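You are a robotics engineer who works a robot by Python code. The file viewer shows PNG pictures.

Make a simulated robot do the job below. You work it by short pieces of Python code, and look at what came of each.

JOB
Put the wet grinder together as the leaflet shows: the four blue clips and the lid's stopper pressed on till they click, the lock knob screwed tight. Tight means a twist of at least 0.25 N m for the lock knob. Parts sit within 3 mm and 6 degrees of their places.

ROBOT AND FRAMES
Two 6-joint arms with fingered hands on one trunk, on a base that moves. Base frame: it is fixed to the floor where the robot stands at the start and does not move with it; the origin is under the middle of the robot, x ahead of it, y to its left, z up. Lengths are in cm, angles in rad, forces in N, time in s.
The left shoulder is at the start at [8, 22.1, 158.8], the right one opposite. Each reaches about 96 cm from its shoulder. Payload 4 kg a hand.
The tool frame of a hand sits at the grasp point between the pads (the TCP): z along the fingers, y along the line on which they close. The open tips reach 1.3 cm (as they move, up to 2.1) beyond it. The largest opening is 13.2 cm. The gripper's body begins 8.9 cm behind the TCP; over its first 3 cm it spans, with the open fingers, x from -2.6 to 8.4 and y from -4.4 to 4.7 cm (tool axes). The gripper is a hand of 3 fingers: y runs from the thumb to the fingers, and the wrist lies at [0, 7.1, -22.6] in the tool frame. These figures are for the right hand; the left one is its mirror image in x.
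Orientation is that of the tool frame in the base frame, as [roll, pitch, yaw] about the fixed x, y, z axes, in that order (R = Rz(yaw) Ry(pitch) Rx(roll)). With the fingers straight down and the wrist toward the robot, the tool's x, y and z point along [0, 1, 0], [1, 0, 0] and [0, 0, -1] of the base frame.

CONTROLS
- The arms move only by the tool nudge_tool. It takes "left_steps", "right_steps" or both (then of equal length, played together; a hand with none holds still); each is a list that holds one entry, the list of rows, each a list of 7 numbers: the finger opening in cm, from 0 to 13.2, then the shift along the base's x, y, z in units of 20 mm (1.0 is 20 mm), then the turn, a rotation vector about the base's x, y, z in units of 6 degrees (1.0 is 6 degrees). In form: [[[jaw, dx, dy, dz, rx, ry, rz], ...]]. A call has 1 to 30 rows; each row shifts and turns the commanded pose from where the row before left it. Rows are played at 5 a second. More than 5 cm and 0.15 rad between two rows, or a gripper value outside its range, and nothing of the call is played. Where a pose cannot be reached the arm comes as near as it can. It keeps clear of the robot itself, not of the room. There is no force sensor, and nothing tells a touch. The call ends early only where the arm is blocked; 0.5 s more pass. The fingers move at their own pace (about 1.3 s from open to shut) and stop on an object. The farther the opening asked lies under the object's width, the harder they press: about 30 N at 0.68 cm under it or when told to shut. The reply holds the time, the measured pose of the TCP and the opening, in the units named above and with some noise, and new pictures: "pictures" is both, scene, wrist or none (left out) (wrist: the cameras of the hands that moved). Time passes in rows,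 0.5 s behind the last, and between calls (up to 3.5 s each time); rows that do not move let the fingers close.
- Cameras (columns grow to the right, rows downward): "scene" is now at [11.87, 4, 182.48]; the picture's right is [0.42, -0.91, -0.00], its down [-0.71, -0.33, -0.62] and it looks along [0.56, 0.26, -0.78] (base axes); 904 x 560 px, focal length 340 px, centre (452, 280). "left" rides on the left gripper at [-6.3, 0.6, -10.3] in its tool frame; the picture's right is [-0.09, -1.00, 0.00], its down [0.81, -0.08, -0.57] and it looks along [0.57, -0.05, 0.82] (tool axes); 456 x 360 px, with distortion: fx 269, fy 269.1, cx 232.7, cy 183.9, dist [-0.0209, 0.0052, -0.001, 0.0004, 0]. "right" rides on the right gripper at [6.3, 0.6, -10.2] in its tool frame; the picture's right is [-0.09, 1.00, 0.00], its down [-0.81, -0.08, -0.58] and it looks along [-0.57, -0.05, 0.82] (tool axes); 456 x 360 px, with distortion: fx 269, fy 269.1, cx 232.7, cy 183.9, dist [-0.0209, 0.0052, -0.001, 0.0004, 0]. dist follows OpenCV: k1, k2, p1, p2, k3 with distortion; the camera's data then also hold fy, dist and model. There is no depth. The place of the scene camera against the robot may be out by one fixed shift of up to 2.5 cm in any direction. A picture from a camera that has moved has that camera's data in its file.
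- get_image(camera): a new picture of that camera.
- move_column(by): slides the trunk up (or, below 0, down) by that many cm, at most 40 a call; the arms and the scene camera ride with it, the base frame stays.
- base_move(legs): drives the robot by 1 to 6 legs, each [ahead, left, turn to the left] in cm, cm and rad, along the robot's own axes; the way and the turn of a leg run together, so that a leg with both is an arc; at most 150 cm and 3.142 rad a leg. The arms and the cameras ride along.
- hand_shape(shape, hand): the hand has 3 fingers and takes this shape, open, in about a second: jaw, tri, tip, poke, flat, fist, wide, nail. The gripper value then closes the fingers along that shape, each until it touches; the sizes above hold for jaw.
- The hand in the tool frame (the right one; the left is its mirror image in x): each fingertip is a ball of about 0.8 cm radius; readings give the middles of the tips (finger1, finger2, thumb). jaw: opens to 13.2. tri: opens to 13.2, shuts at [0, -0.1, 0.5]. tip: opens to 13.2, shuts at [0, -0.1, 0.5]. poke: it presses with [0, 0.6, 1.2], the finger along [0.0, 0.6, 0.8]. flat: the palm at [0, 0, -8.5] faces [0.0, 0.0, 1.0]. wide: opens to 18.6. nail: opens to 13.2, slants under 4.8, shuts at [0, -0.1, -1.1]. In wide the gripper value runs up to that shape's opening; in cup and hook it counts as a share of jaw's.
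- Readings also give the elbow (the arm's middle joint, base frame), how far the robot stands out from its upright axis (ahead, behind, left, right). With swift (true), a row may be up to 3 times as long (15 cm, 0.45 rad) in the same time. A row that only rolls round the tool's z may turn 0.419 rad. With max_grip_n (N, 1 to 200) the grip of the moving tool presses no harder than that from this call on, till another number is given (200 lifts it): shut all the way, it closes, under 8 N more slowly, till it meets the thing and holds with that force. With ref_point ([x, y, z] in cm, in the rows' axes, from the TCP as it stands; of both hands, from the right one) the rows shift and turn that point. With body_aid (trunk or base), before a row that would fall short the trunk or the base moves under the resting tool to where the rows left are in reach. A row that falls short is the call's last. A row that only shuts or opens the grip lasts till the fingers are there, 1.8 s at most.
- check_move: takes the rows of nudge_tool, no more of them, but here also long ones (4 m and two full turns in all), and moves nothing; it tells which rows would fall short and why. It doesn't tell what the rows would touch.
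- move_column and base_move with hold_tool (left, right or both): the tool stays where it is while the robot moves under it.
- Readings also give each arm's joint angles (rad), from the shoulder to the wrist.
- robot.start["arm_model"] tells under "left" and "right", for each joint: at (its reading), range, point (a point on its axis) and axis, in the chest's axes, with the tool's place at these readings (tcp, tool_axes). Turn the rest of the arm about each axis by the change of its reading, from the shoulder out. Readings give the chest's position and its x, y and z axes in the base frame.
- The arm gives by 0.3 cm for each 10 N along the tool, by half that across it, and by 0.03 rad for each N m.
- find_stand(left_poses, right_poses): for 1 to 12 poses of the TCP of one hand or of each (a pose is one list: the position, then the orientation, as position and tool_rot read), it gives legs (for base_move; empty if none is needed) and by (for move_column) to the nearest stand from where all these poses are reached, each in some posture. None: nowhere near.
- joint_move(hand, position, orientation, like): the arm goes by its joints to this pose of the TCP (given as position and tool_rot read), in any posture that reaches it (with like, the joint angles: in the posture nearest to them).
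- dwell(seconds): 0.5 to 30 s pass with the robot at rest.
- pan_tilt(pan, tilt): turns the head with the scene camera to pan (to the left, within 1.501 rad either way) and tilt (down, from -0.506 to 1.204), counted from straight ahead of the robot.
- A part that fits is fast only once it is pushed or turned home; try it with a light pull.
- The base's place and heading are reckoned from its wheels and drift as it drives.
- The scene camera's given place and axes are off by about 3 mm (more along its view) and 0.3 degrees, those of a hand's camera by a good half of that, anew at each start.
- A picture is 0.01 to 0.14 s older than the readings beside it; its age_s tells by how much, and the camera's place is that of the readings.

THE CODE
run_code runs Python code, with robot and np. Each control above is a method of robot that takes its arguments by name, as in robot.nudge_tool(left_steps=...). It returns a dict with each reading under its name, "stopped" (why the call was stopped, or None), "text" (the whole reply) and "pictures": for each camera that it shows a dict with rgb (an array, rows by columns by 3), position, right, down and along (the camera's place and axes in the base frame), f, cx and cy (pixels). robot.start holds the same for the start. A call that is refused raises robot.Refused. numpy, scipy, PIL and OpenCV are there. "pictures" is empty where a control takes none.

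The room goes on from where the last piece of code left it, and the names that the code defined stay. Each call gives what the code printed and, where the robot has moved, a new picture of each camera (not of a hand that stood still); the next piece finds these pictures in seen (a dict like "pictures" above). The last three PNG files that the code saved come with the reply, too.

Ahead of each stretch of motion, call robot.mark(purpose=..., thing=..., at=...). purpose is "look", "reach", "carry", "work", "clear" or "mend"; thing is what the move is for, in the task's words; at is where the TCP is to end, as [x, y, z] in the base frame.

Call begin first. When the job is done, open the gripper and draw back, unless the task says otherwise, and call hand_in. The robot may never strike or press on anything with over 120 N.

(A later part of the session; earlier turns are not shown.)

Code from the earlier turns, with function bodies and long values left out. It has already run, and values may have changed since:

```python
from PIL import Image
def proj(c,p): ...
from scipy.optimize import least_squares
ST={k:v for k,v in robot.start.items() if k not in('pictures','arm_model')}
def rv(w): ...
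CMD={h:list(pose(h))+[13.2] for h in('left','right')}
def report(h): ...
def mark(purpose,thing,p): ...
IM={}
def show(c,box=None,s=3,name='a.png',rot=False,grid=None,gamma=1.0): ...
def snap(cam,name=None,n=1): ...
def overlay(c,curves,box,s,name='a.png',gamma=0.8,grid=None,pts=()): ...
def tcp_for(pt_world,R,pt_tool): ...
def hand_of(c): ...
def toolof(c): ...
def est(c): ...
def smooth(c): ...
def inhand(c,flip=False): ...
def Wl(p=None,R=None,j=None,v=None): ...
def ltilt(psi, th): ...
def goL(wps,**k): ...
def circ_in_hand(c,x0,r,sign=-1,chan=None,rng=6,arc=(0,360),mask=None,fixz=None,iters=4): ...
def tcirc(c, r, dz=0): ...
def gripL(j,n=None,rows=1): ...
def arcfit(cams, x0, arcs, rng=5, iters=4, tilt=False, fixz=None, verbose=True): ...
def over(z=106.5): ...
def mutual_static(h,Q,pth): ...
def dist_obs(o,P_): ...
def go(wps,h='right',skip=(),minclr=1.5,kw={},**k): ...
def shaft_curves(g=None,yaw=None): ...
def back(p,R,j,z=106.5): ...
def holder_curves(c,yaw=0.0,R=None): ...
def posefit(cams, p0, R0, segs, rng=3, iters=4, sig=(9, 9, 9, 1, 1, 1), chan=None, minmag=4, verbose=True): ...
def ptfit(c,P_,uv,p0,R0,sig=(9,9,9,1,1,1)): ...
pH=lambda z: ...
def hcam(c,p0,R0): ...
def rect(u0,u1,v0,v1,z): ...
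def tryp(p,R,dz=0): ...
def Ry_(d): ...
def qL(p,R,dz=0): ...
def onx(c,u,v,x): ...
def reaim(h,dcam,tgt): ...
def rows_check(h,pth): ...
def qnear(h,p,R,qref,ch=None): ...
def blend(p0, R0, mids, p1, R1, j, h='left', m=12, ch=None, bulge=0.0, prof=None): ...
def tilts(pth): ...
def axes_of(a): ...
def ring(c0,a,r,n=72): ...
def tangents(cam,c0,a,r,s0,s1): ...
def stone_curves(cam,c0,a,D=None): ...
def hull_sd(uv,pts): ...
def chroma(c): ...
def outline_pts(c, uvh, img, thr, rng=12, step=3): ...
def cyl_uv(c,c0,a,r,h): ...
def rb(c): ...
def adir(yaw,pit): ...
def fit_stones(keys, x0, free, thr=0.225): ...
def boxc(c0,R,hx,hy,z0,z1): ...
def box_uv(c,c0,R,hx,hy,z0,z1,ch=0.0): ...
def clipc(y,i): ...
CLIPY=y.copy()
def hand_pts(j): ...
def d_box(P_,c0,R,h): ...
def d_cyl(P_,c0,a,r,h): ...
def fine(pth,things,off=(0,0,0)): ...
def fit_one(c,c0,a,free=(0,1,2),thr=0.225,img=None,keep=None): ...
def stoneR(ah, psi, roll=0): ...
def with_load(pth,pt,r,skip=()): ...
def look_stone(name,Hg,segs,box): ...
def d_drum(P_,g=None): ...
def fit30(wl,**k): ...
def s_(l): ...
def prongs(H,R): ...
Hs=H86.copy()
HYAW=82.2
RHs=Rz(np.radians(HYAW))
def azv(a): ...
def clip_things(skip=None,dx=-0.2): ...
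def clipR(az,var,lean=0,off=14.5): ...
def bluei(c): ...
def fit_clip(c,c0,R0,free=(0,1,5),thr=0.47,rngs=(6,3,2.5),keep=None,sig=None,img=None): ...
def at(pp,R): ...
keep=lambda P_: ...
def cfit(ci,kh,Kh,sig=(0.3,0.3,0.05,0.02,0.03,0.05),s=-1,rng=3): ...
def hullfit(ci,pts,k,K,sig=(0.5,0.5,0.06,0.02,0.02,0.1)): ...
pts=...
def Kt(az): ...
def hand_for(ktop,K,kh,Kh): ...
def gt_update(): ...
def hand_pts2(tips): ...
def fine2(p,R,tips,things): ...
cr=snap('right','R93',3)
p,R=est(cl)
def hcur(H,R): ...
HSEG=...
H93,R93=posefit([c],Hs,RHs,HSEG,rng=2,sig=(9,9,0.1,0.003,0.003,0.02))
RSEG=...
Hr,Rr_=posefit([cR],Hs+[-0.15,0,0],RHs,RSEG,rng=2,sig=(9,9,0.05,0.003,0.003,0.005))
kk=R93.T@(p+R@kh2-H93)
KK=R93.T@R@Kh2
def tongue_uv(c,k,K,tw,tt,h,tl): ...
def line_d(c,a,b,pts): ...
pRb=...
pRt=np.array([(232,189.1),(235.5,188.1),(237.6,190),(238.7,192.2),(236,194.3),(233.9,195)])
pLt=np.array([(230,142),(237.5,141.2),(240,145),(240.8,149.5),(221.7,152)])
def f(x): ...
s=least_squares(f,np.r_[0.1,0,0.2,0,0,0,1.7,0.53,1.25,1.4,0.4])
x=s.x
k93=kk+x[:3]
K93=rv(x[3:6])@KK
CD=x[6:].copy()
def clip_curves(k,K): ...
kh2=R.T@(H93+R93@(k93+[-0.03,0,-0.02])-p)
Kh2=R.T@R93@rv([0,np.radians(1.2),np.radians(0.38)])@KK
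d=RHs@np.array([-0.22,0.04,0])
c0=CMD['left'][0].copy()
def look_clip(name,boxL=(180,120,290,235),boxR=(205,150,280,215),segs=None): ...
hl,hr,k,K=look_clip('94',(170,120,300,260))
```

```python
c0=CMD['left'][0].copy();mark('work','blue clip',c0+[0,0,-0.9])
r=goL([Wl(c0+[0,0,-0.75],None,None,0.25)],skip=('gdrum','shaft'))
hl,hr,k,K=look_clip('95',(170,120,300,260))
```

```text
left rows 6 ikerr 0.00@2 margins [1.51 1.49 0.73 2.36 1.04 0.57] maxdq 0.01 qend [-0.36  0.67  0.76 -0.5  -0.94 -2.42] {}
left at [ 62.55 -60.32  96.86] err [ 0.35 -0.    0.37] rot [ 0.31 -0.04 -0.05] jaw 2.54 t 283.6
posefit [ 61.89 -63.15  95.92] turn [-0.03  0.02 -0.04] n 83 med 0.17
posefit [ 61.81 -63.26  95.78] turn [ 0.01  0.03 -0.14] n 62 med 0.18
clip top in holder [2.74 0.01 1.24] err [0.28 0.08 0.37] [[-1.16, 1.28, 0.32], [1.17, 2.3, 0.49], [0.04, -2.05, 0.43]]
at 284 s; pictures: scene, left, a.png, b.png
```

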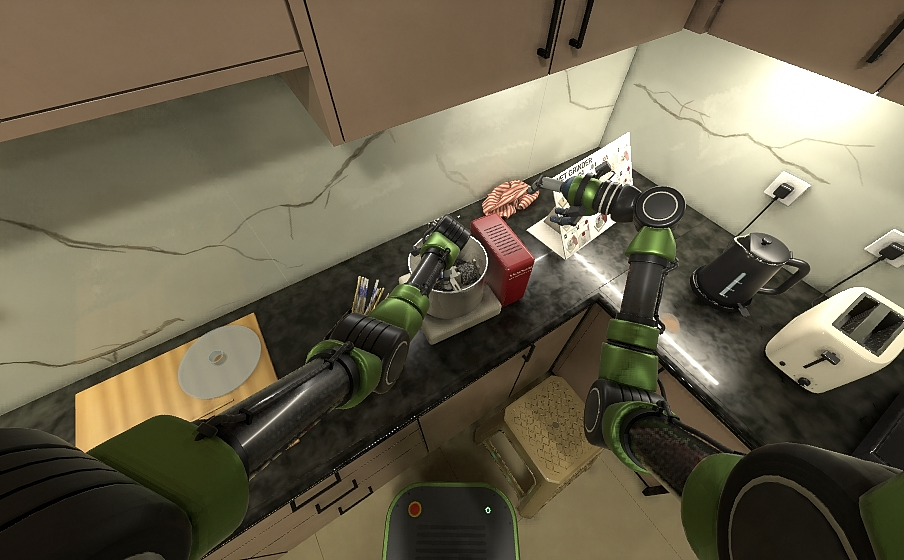

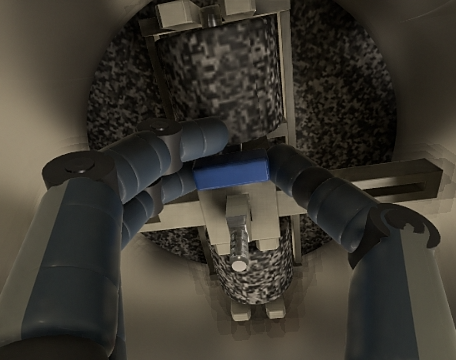

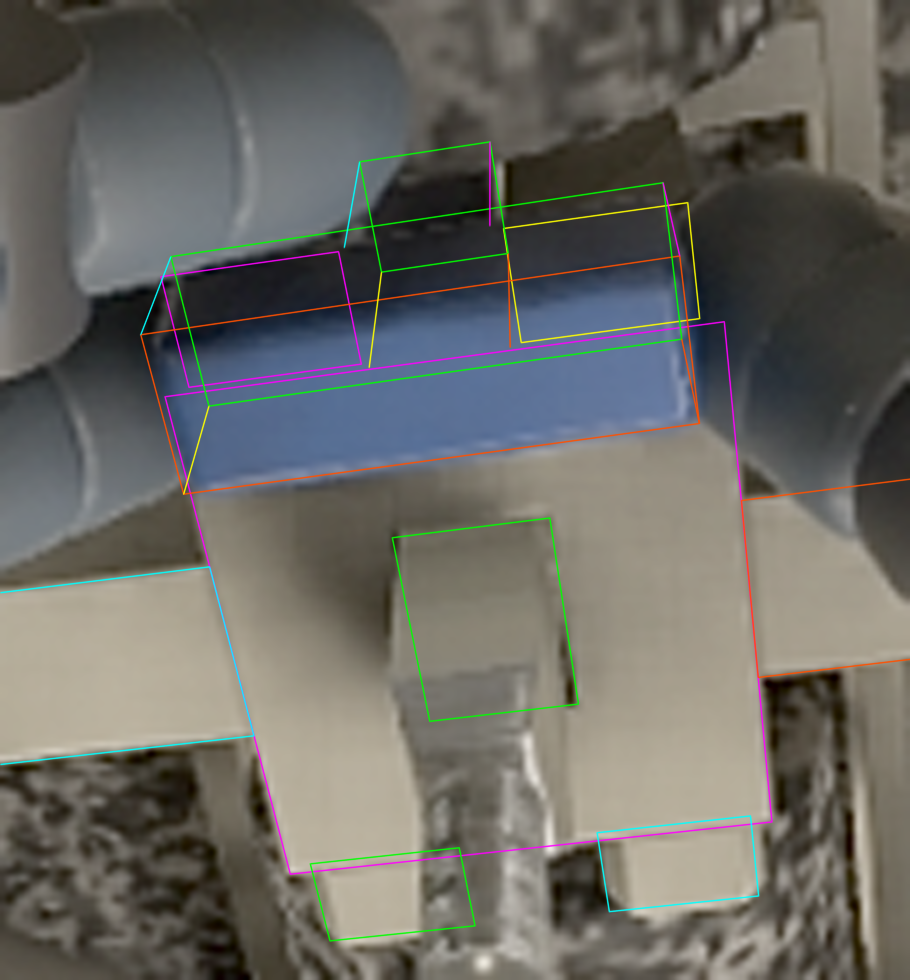

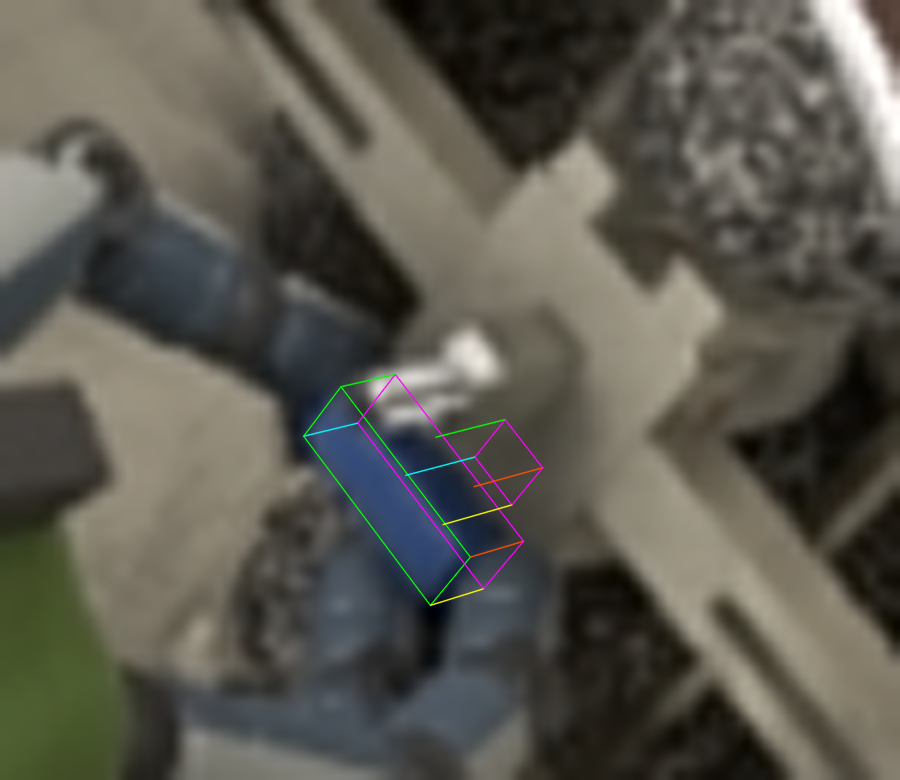

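```python
c1=CMD['left'][0].copy()
r=goL([Wl(c1+[0,0,-0.5],None,None,0.25)],skip=('gdrum','shaft'))
hl,hr,k,K=look_clip('96',(170,120,300,260))
Image.fromarray(np.hstack([show(IM[n],(170,120,300,260),4,None,gamma=0.6) for n in('L94','L95','L96')])).save('c.png')
```

```text
left rows 4 ikerr 0.00@3 margins [1.51 1.48 0.7  2.35 1.07 0.59] maxdq 0.01 qend [-0.36  0.68  0.74 -0.51 -0.93 -2.4 ] {}
left at [ 62.4  -60.34  96.6 ] err [ 0.21 -0.02  0.61] rot [ 0.01 -0.04  0.05] jaw 2.46 t 285.2
posefit [ 61.82 -63.12  95.9 ] turn [-0.04  0.01 -0.02] n 79 med 0.16
posefit [ 61.78 -63.3   95.78] turn [ 0.    0.   -0.02] n 59 med 0.10
clip top in holder [ 2.67 -0.02  1.01] err [0.24 0.03 0.62] [[-1.13, 1.28, 0.33], [1.17, 2.3, 0.49], [0.04, -2.05, 0.43]]
at 285 s; pictures: scene, a.png, b.png, c.png
```

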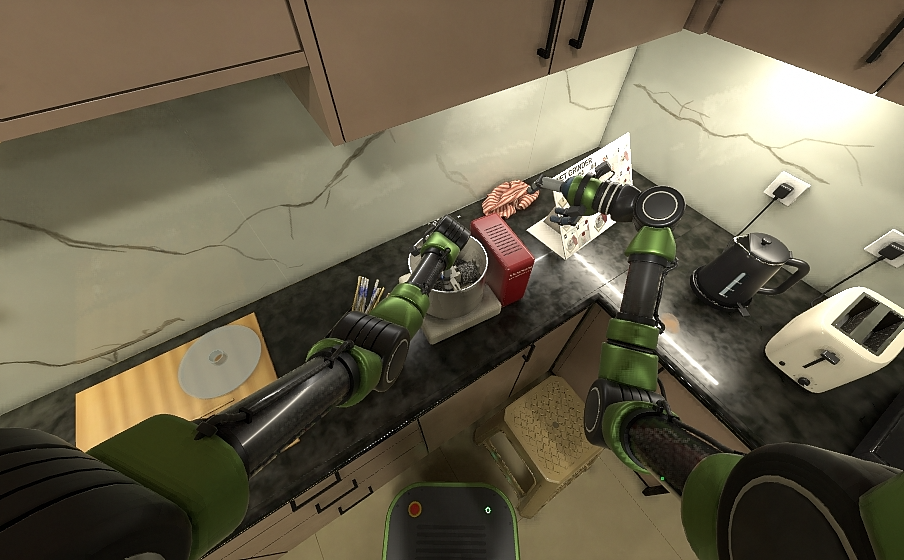

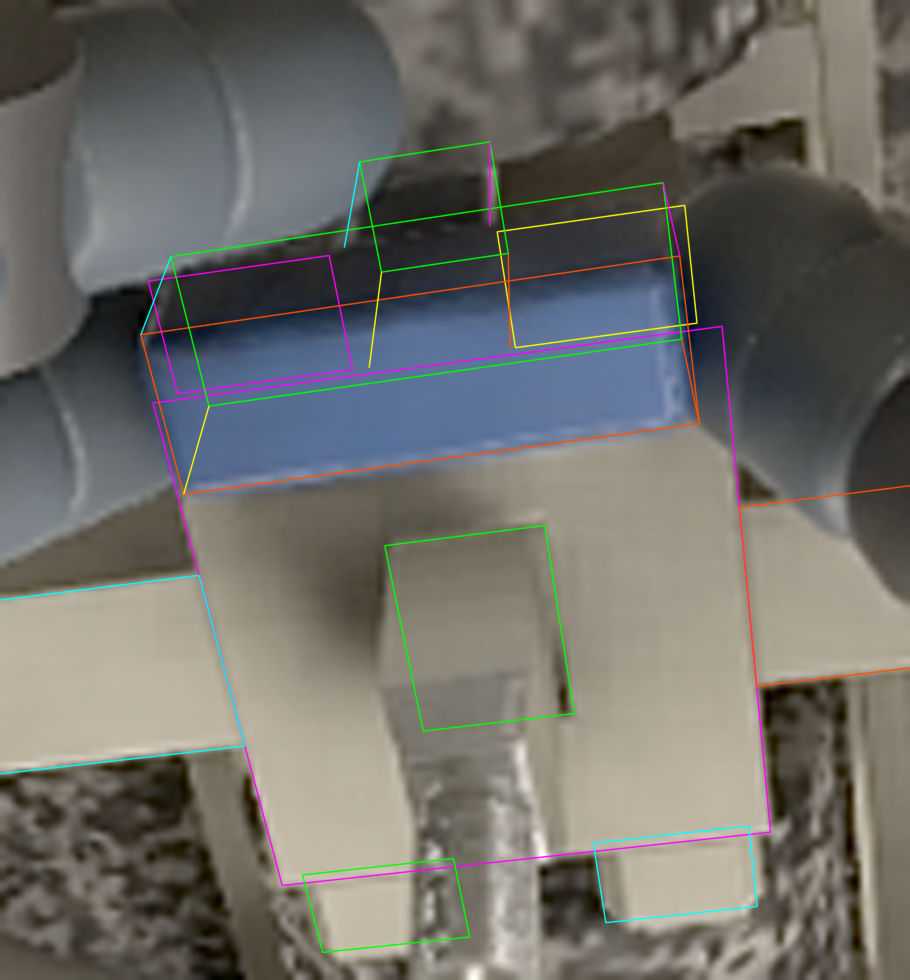

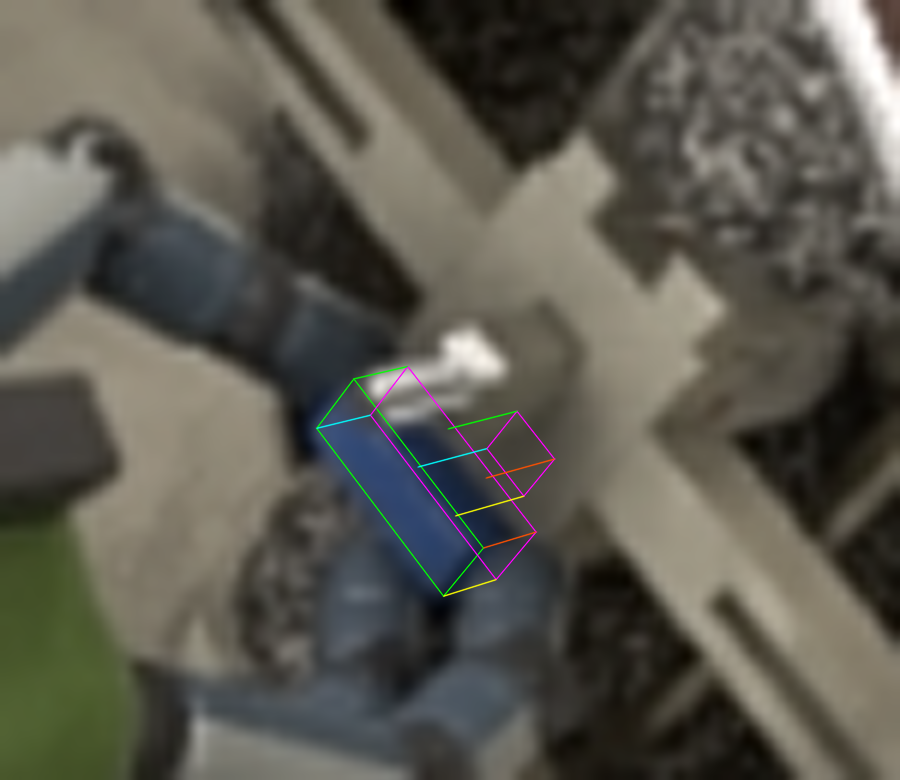

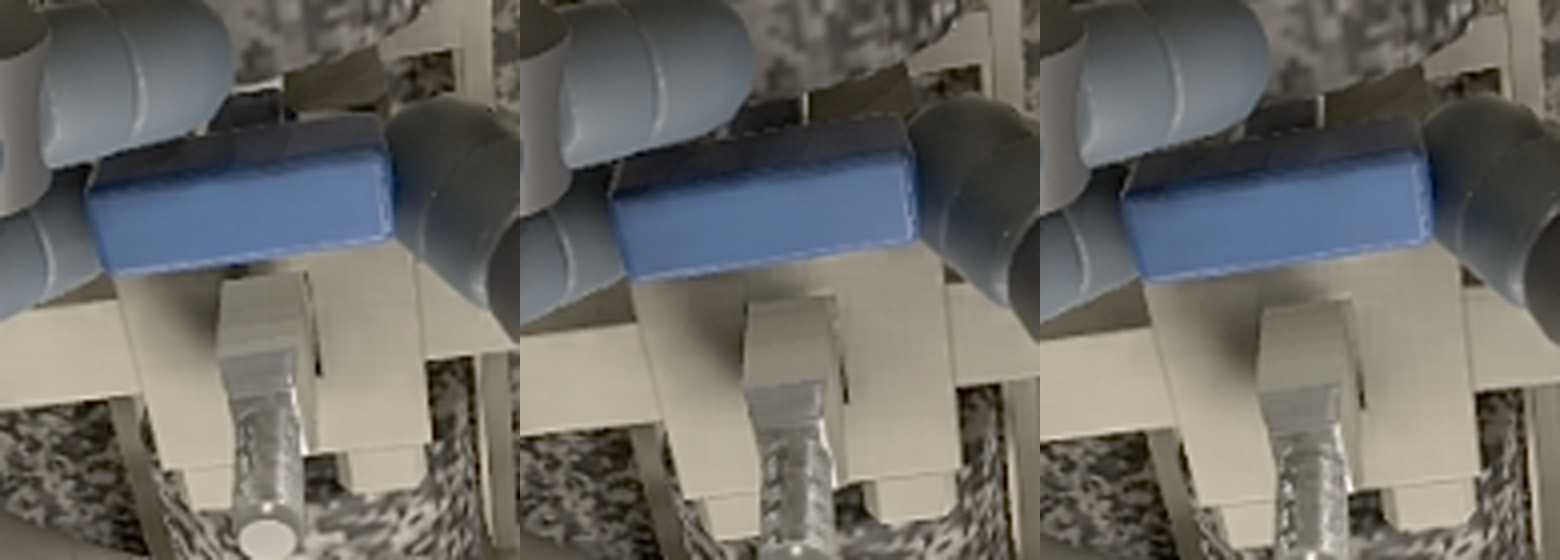

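```python
c2=CMD['left'][0].copy()
r=goL([Wl(c2+[0,0,-0.4],None,None,0.25)],skip=('gdrum','shaft'))
hl,hr,k,K=look_clip('97',(170,120,300,260))
Image.fromarray(np.hstack([show(IM[n],(170,120,300,260),4,None,gamma=0.6) for n in('L95','L96','L97')])).save('c.png')
```

```text
left rows 3 ikerr 0.00@2 margins [1.51 1.47 0.65 2.34 1.1  0.61] maxdq 0.01 qend [-0.36  0.7   0.69 -0.52 -0.9  -2.38] {}
left at [ 62.53 -60.34  96.53] err [ 0.33 -0.02  0.94] rot [-0.07 -0.07 -0.06] jaw 2.59 t 286.6
posefit [ 61.85 -63.07  95.9 ] turn [-0.04 -0.01 -0.26] n 78 med 0.17
posefit [ 61.82 -63.3   95.78] turn [-0.   -0.01  0.04] n 56 med 0.10
clip top in holder [ 2.67 -0.05  0.91] err [0.31 0.09 0.92] [[-1.2, 1.04, 0.14], [1.17, 2.35, 0.36], [0.02, -2.02, 0.28]]
at 287 s; pictures: scene, a.png, b.png, c.png
```

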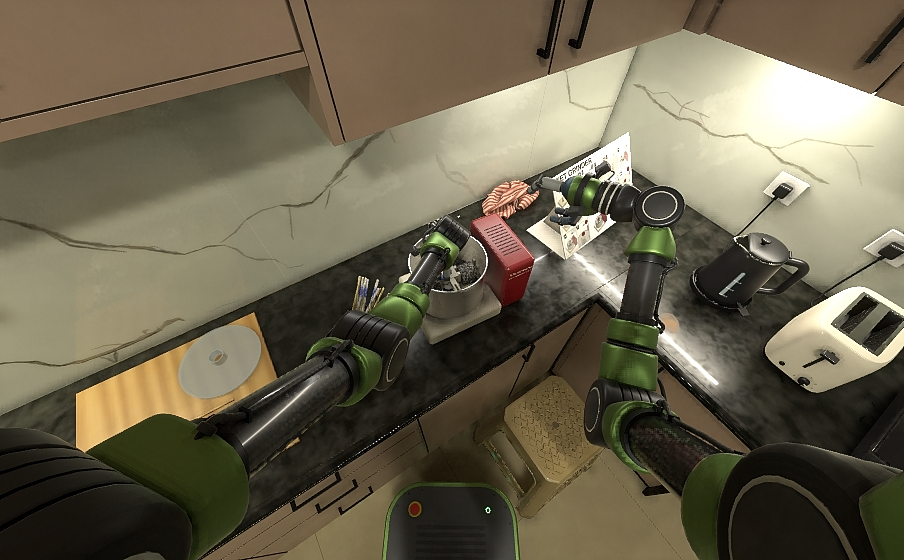

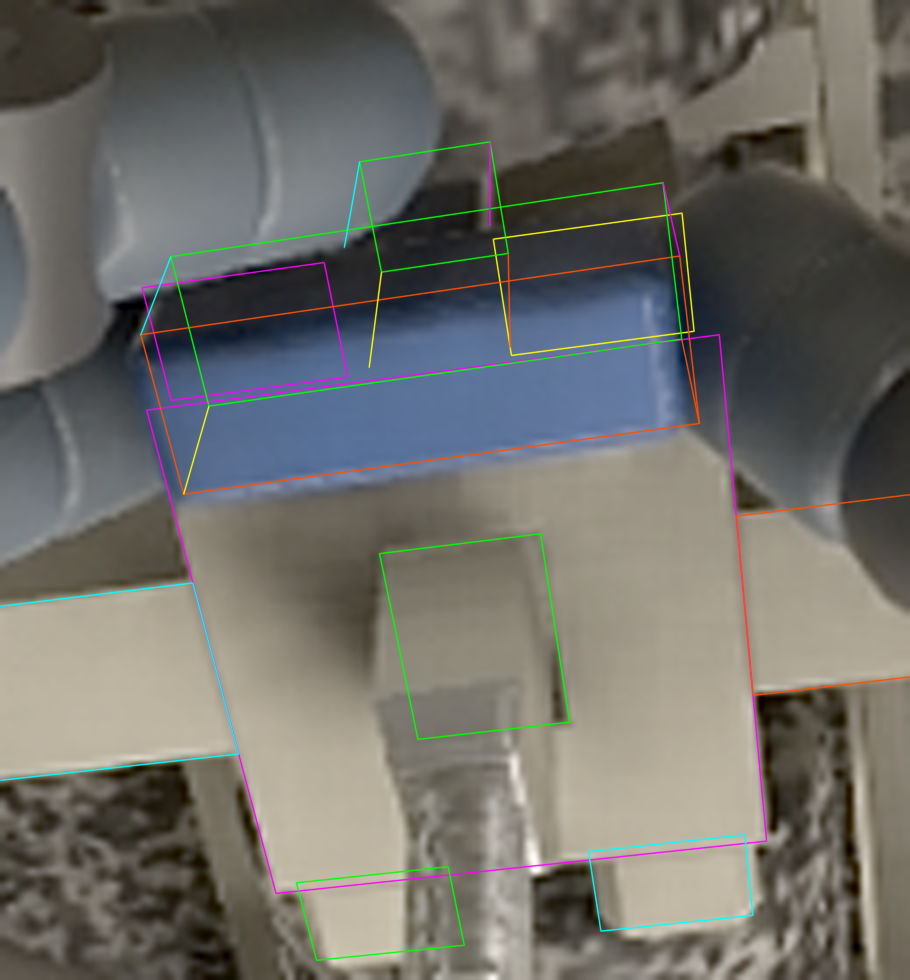

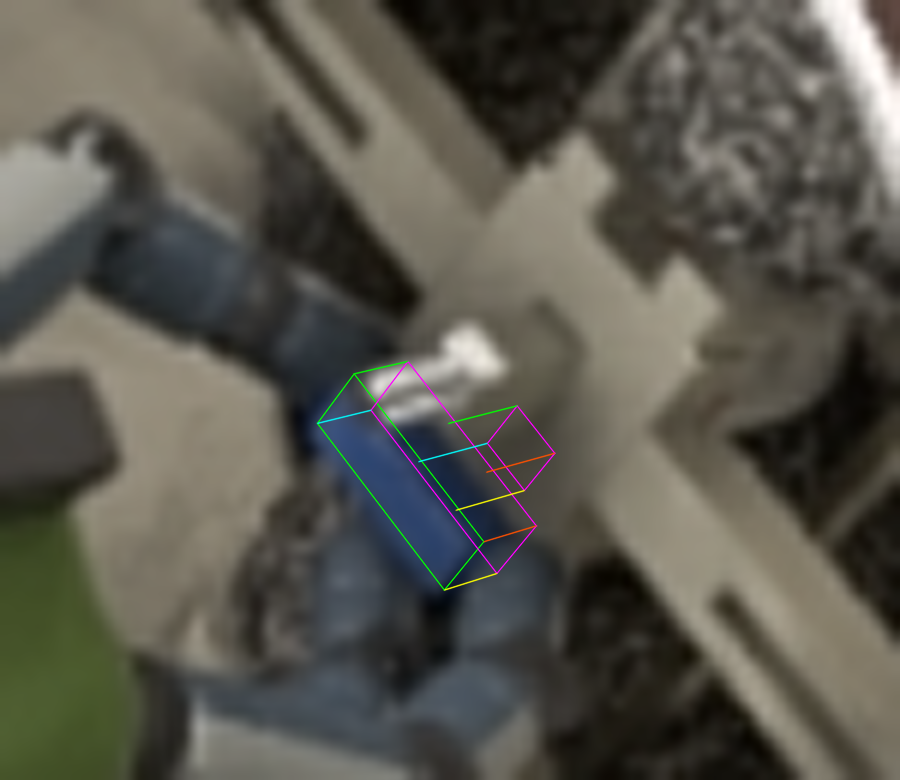

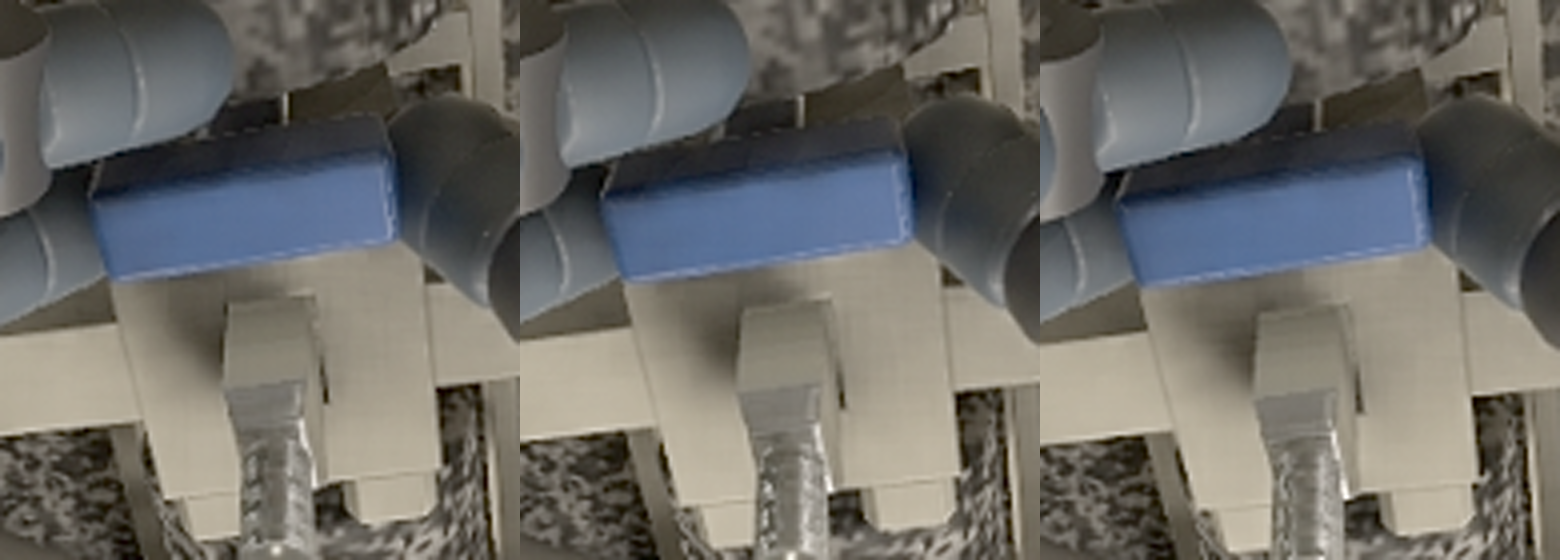

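```python
c3=CMD['left'][0].copy()
r=goL([Wl(np.r_[c3[:2],96.88],None,None,0.4)],skip=('gdrum','shaft'))
hl,hr,k,K=look_clip('98',(170,120,300,260))
Image.fromarray(np.hstack([show(IM[n],(170,120,300,260),4,None,gamma=0.6) for n in('L95','L96','L98')])).save('c.png')
```

```text
left rows 6 ikerr 0.00@2 margins [1.51 1.47 0.65 2.34 1.06 0.58] maxdq 0.02 qend [-0.36  0.68  0.76 -0.5  -0.94 -2.42] {}
left at [ 62.49 -60.33  96.89] err [ 0.3  -0.01  0.01] rot [0.31 0.09 0.08] jaw 2.39 t 288.4
posefit [ 61.87 -63.2   95.83] turn [ 0.03 -0.   -0.28] n 81 med 0.17
posefit [ 61.93 -63.22  95.79] turn [ 0.02  0.04 -0.17] n 59 med 0.21
clip top in holder [ 2.73 -0.01  1.4 ] err [0.29 0.02 0.06] [[-1.16, 1.63, 0.41], [1.26, 2.34, 0.53], [0.03, -2.13, 0.38]]
at 288 s; pictures: scene, left, a.png, b.png, c.png
```

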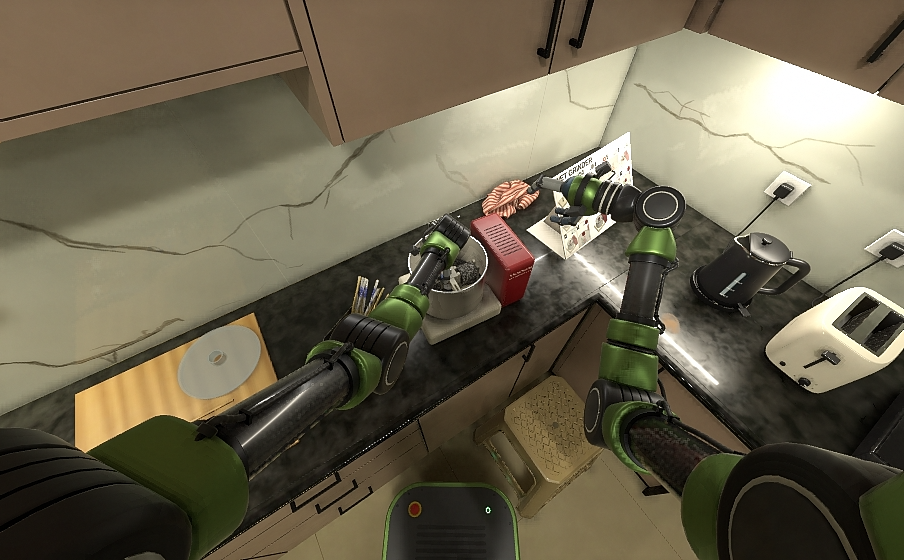

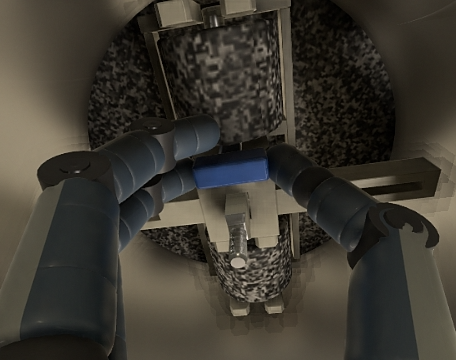

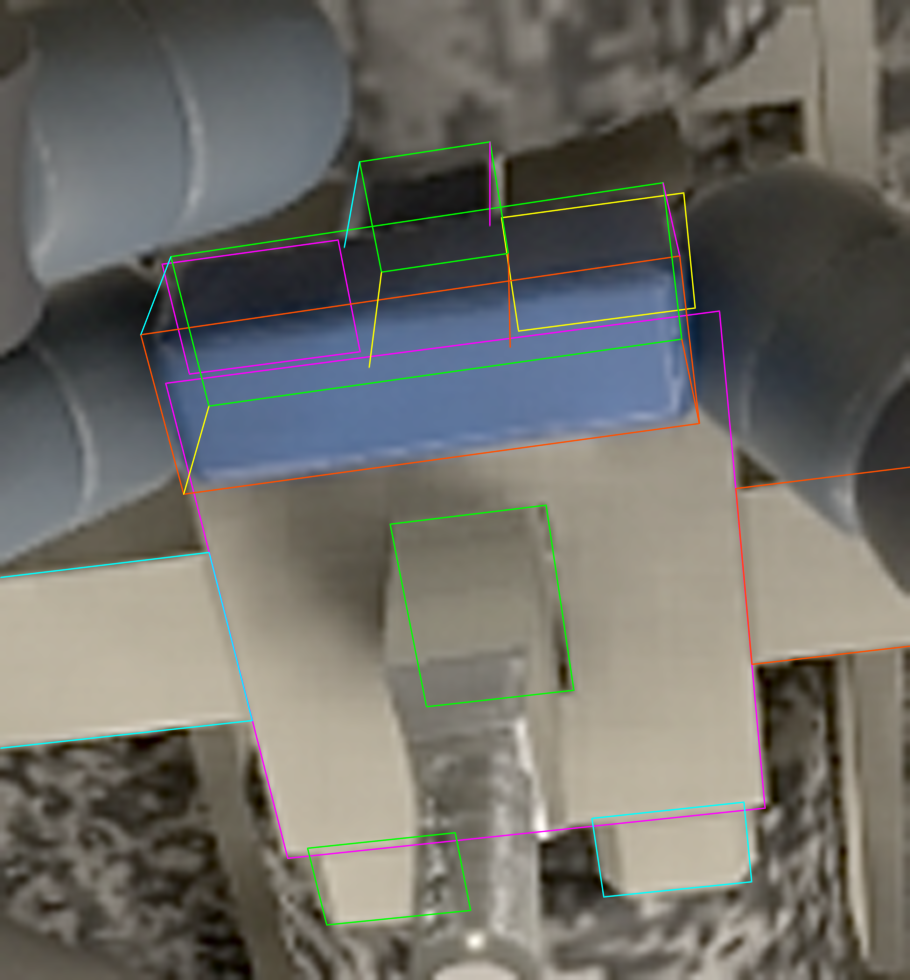

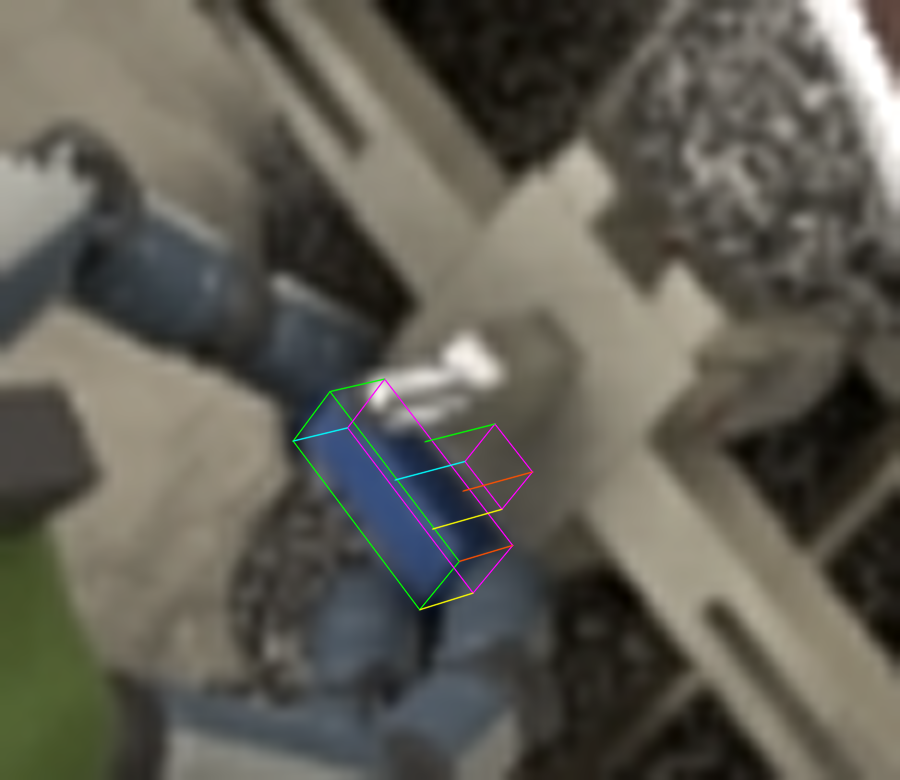

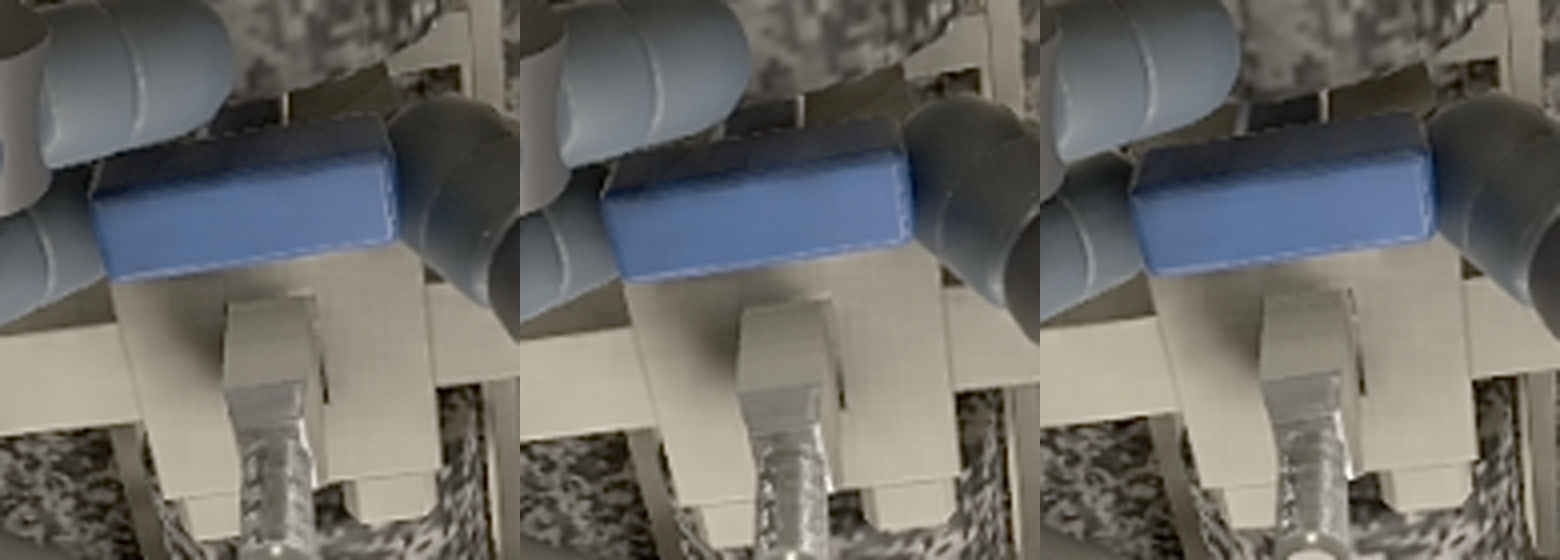

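```python
r=goL([Wl(np.r_[c3[:2],97.2],None,None,0.3)],skip=('gdrum','shaft'))
hl,hr,k,K=look_clip('99',(170,120,300,260))
Image.fromarray(np.vstack([np.hstack([show(IM[n],(170,120,300,260),4,None,gamma=0.6) for n in('L96','L98','L99')]),np.hstack([show(IM[n],(215,160,267,212),10,None,gamma=0.8) for n in('R96','R98','R99')])])).save('c.png')
```

```text
left rows 2 ikerr 0.00@1 margins [1.51 1.5  0.76 2.37 1.04 0.57] maxdq 0.01 qend [-0.36  0.66  0.81 -0.49 -0.97 -2.43] {}
left at [ 62.65 -60.24  97.08] err [ 0.45  0.08 -0.12] rot [ 0.26 -0.02 -0.05] jaw 2.46 t 289.5
posefit [ 61.9  -63.02  95.97] turn [-0.03  0.01 -0.22] n 84 med 0.19
posefit [ 62.02 -63.09  95.79] turn [ 0.01  0.05 -0.18] n 57 med 0.19
clip top in holder [ 2.7  -0.07  1.46] err [ 0.38  0.16 -0.08] [[-1.25, 1.3, 0.36], [1.22, 2.44, 0.61], [-0.04, -1.97, 0.46]]
at 289 s; pictures: scene, a.png, b.png, c.png
```

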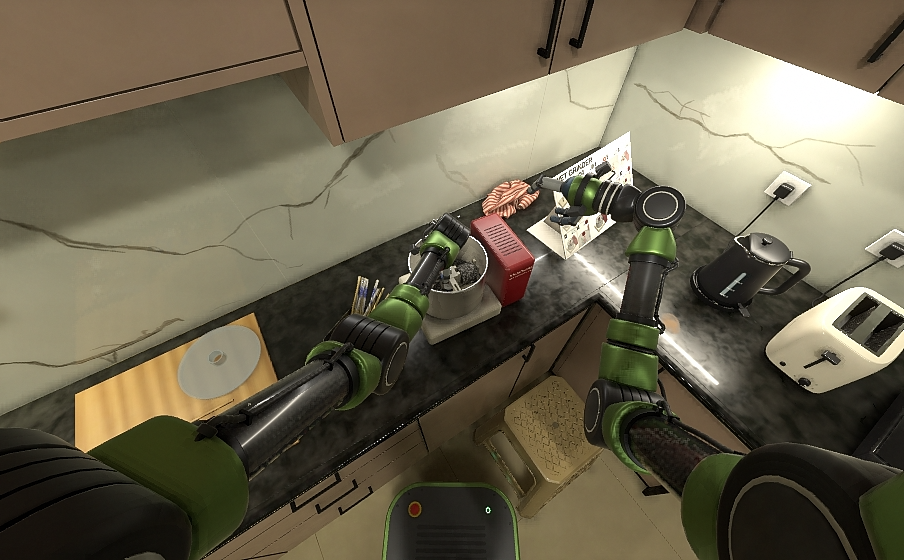

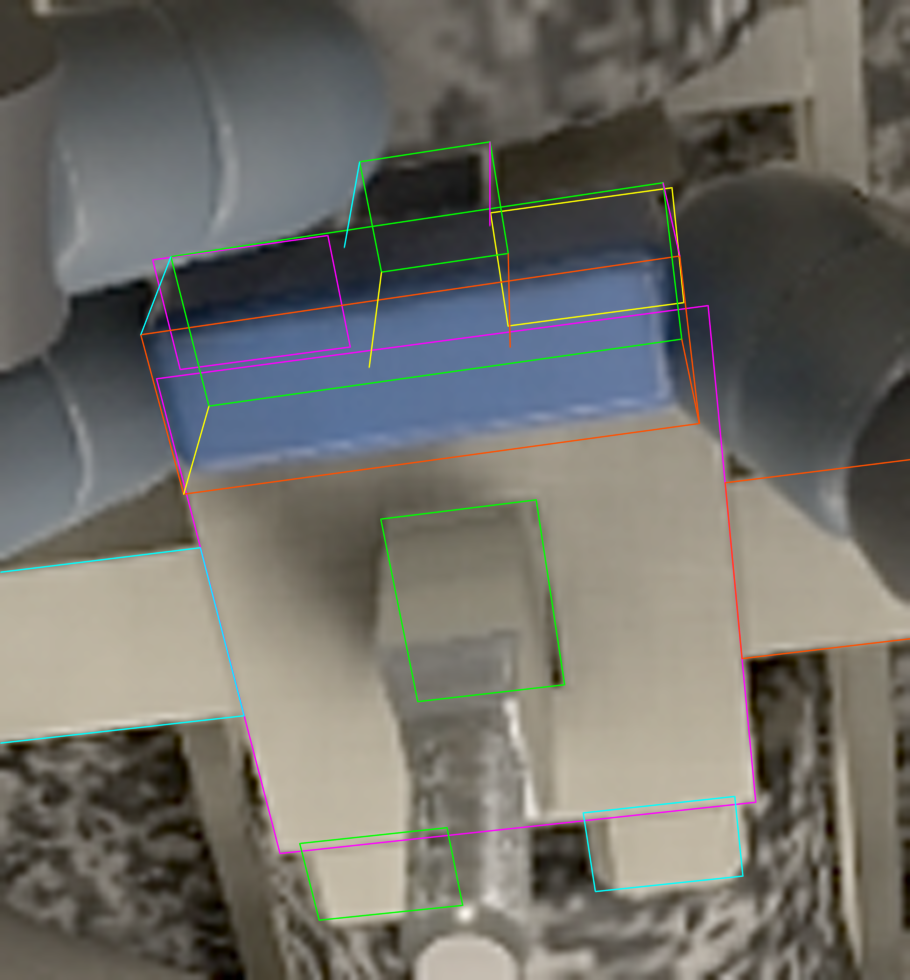

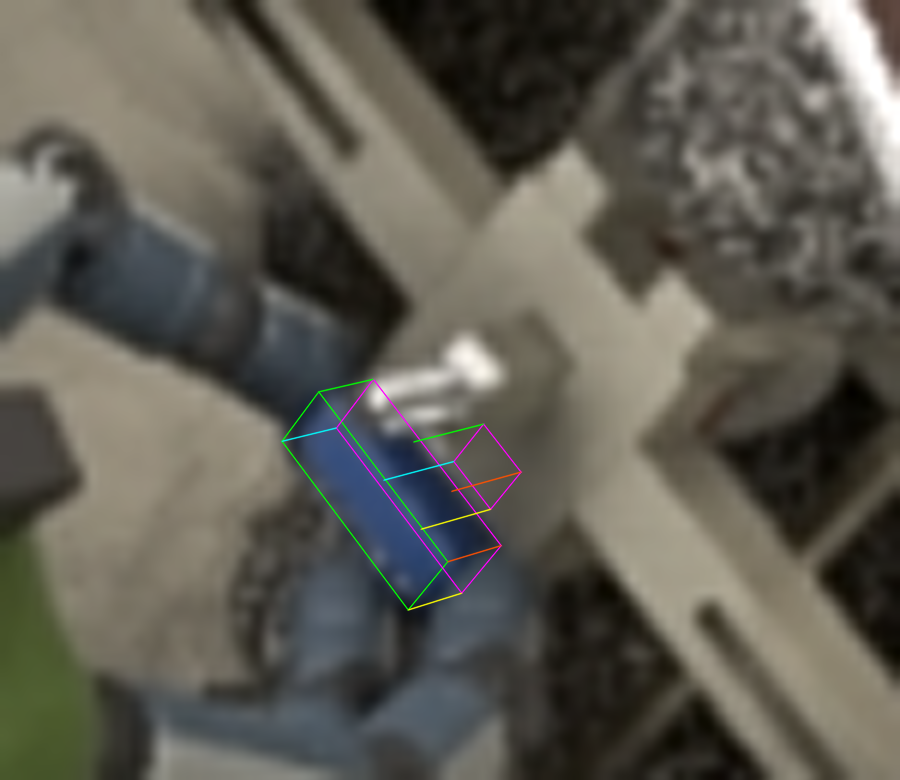

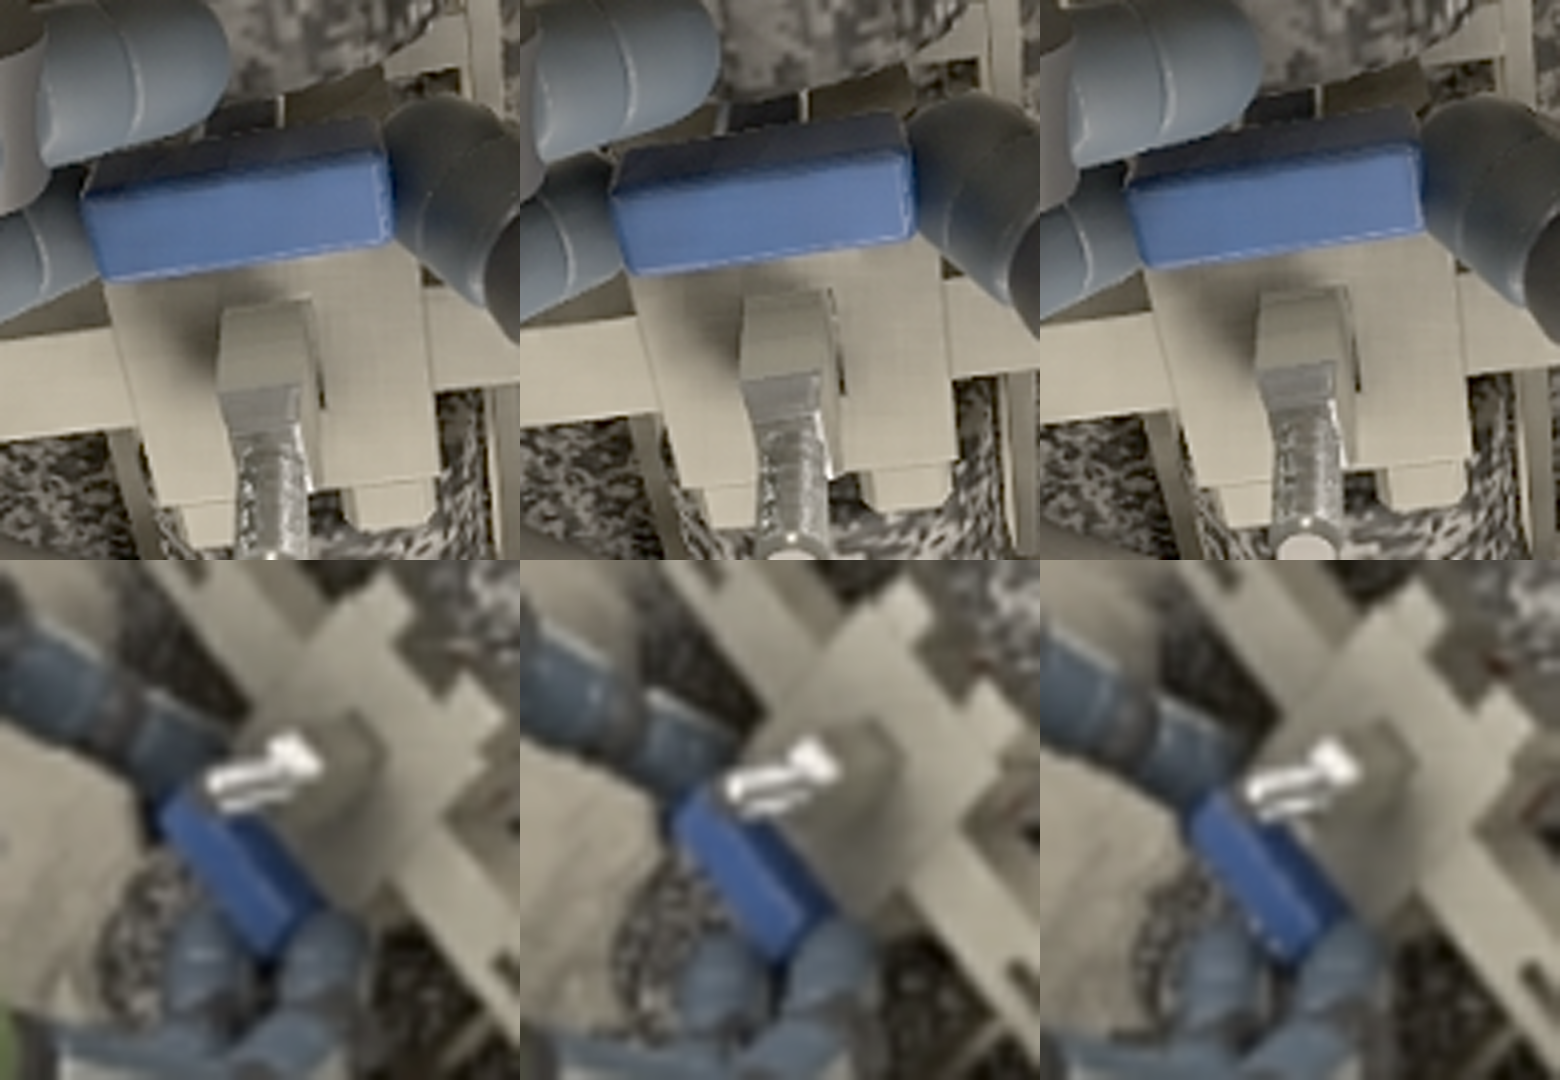

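```python
r=goL([Wl(np.r_[c3[:2],96.25],None,None,0.35)],skip=('gdrum','shaft'))
mark('clear','blue clip',CMD['left'][0]+[0,0.5,10])
gripL(4.3)
report('left')
cl=snap('left','L100',3);cr=snap('right','R100',3)
Image.fromarray(np.hstack([show(IM[n],(170,120,300,280),4,None,gamma=0.6) for n in('L95','L96','L100')])).save('a.png')
Image.fromarray(np.hstack([show(IM[n],(215,160,267,212),10,None,gamma=0.8) for n in('R93','R96','R100')])).save('b.png')
for dz in(0,-1.5,-2.5,-4):
    o=[]
    for nm,u,var,lean in(('Ri',-2.72,1,-5),('Ri',-2.72,1,0),('Ri',-2.72,-1,-8),('Ro',-9.1,1,20),('Lo',9.1,-1,20)):
        R=clipR(HYAW+90,var,lean);o.append((nm,var,lean,s_(tryp(tcp_for(Hs+RHs@[u,0,0.55],R,[0.6*var,0,0.46])-[0.3,0,0.8],R,dz))))
    print(dz,o)
    print('   board',[(i,var,lean,s_(tryp(clipc(CLIPY,i)+[-0.7,-0.6*var,-0.2],clipR(-1,var,lean),dz))) for i,var,lean in((1,1,-5),(2,1,0),(3,-1,0))])
```

```text
left rows 6 ikerr 0.00@0 margins [1.51 1.49 0.73 2.36 1.04 0.57] maxdq 0.01 qend [-0.36  0.67  0.76 -0.51 -0.94 -2.41] {}
left at [ 62.49 -60.29  96.77] err [0.3  0.03 0.52] rot [ 0.04 -0.11 -0.12] jaw 2.39 t 291.3
grip 4.35 [[-1.25, 3.02, 0.5], [1.17, 3.03, 0.57], [0.0, -3.08, 0.32]] None t 292.8
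left at [ 62.41 -60.18  96.4 ] err [0.22 0.15 0.15] rot [0.21 0.   0.07] jaw 4.35 t 292.8
0 [('Ri', 1, -5, []), ('Ri', 1, 0, [(0.48, -0.77, -2.24)]), ('Ri', -1, -8, []), ('Ro', 1, 20, [(0.41, -0.44, -2.1)]), ('Lo', -1, 20, [])]
   board [(1, 1, -5, [(1.01, -1.88, -0.73)]), (2, 1, 0, [(0.96, -1.82, -0.72)]), (3, -1, 0, [(0.67, -1.84, -0.35)])]
-1.5 [('Ri', 1, -5, [(0.31, -0.8, -2.21)]), ('Ri', 1, 0, [(0.6, -0.84, -2.3)]), ('Ri', -1, -8, [(0.43, -0.98, -1.68)]), ('Ro', 1, 20, [(0.57, -0.53, -2.18)]), ('Lo', -1, 20, [(0.21, -1.2, -1.78)])]
   board [(1, 1, -5, [(1.08, -1.93, -0.75)]), (2, 1, 0, [(1.04, -1.88, -0.75)]), (3, -1, 0, [(0.78, -1.91, -0.37)])]
-2.5 [('Ri', 1, -5, [(0.46, -0.87, -2.28)]), ('Ri', 1, 0, [(0.67, -0.88, -2.33)]), ('Ri', -1, -8, [(0.53, -1.03, -1.73)]), ('Ro', 1, 20, [(0.64, -0.58, -2.22)]), ('Lo', -1, 20, [(0.42, -1.28, -1.88)])]
   board [(1, 1, -5, [(1.12, -1.96, -0.77)]), (2, 1, 0, [(1.09, -1.91, -0.77)]), (3, -1, 0, [(0.84, -1.95, -0.38)])]
-4 [('Ri', 1, -5, [(0.58, -0.94, -2.33)]), ('Ri', 1, 0, [(0.75, -0.93, -2.37)]), ('Ri', -1, -8, [(0.64, -1.09, -1.78)]), ('Ro', 1, 20, [(0.73, -0.64, -2.25)]), ('Lo', -1, 20, [(0.56, -1.34, -1.96)])]
   board [(1, 1, -5, [(1.19, -2.01, -0.79)]), (2, 1, 0, [(1.15, -1.95, -0.79)]), (3, -1, 0, [(0.92, -2.01, -0.4)])]
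at 293 s; pictures: scene, left, a.png, b.png
```

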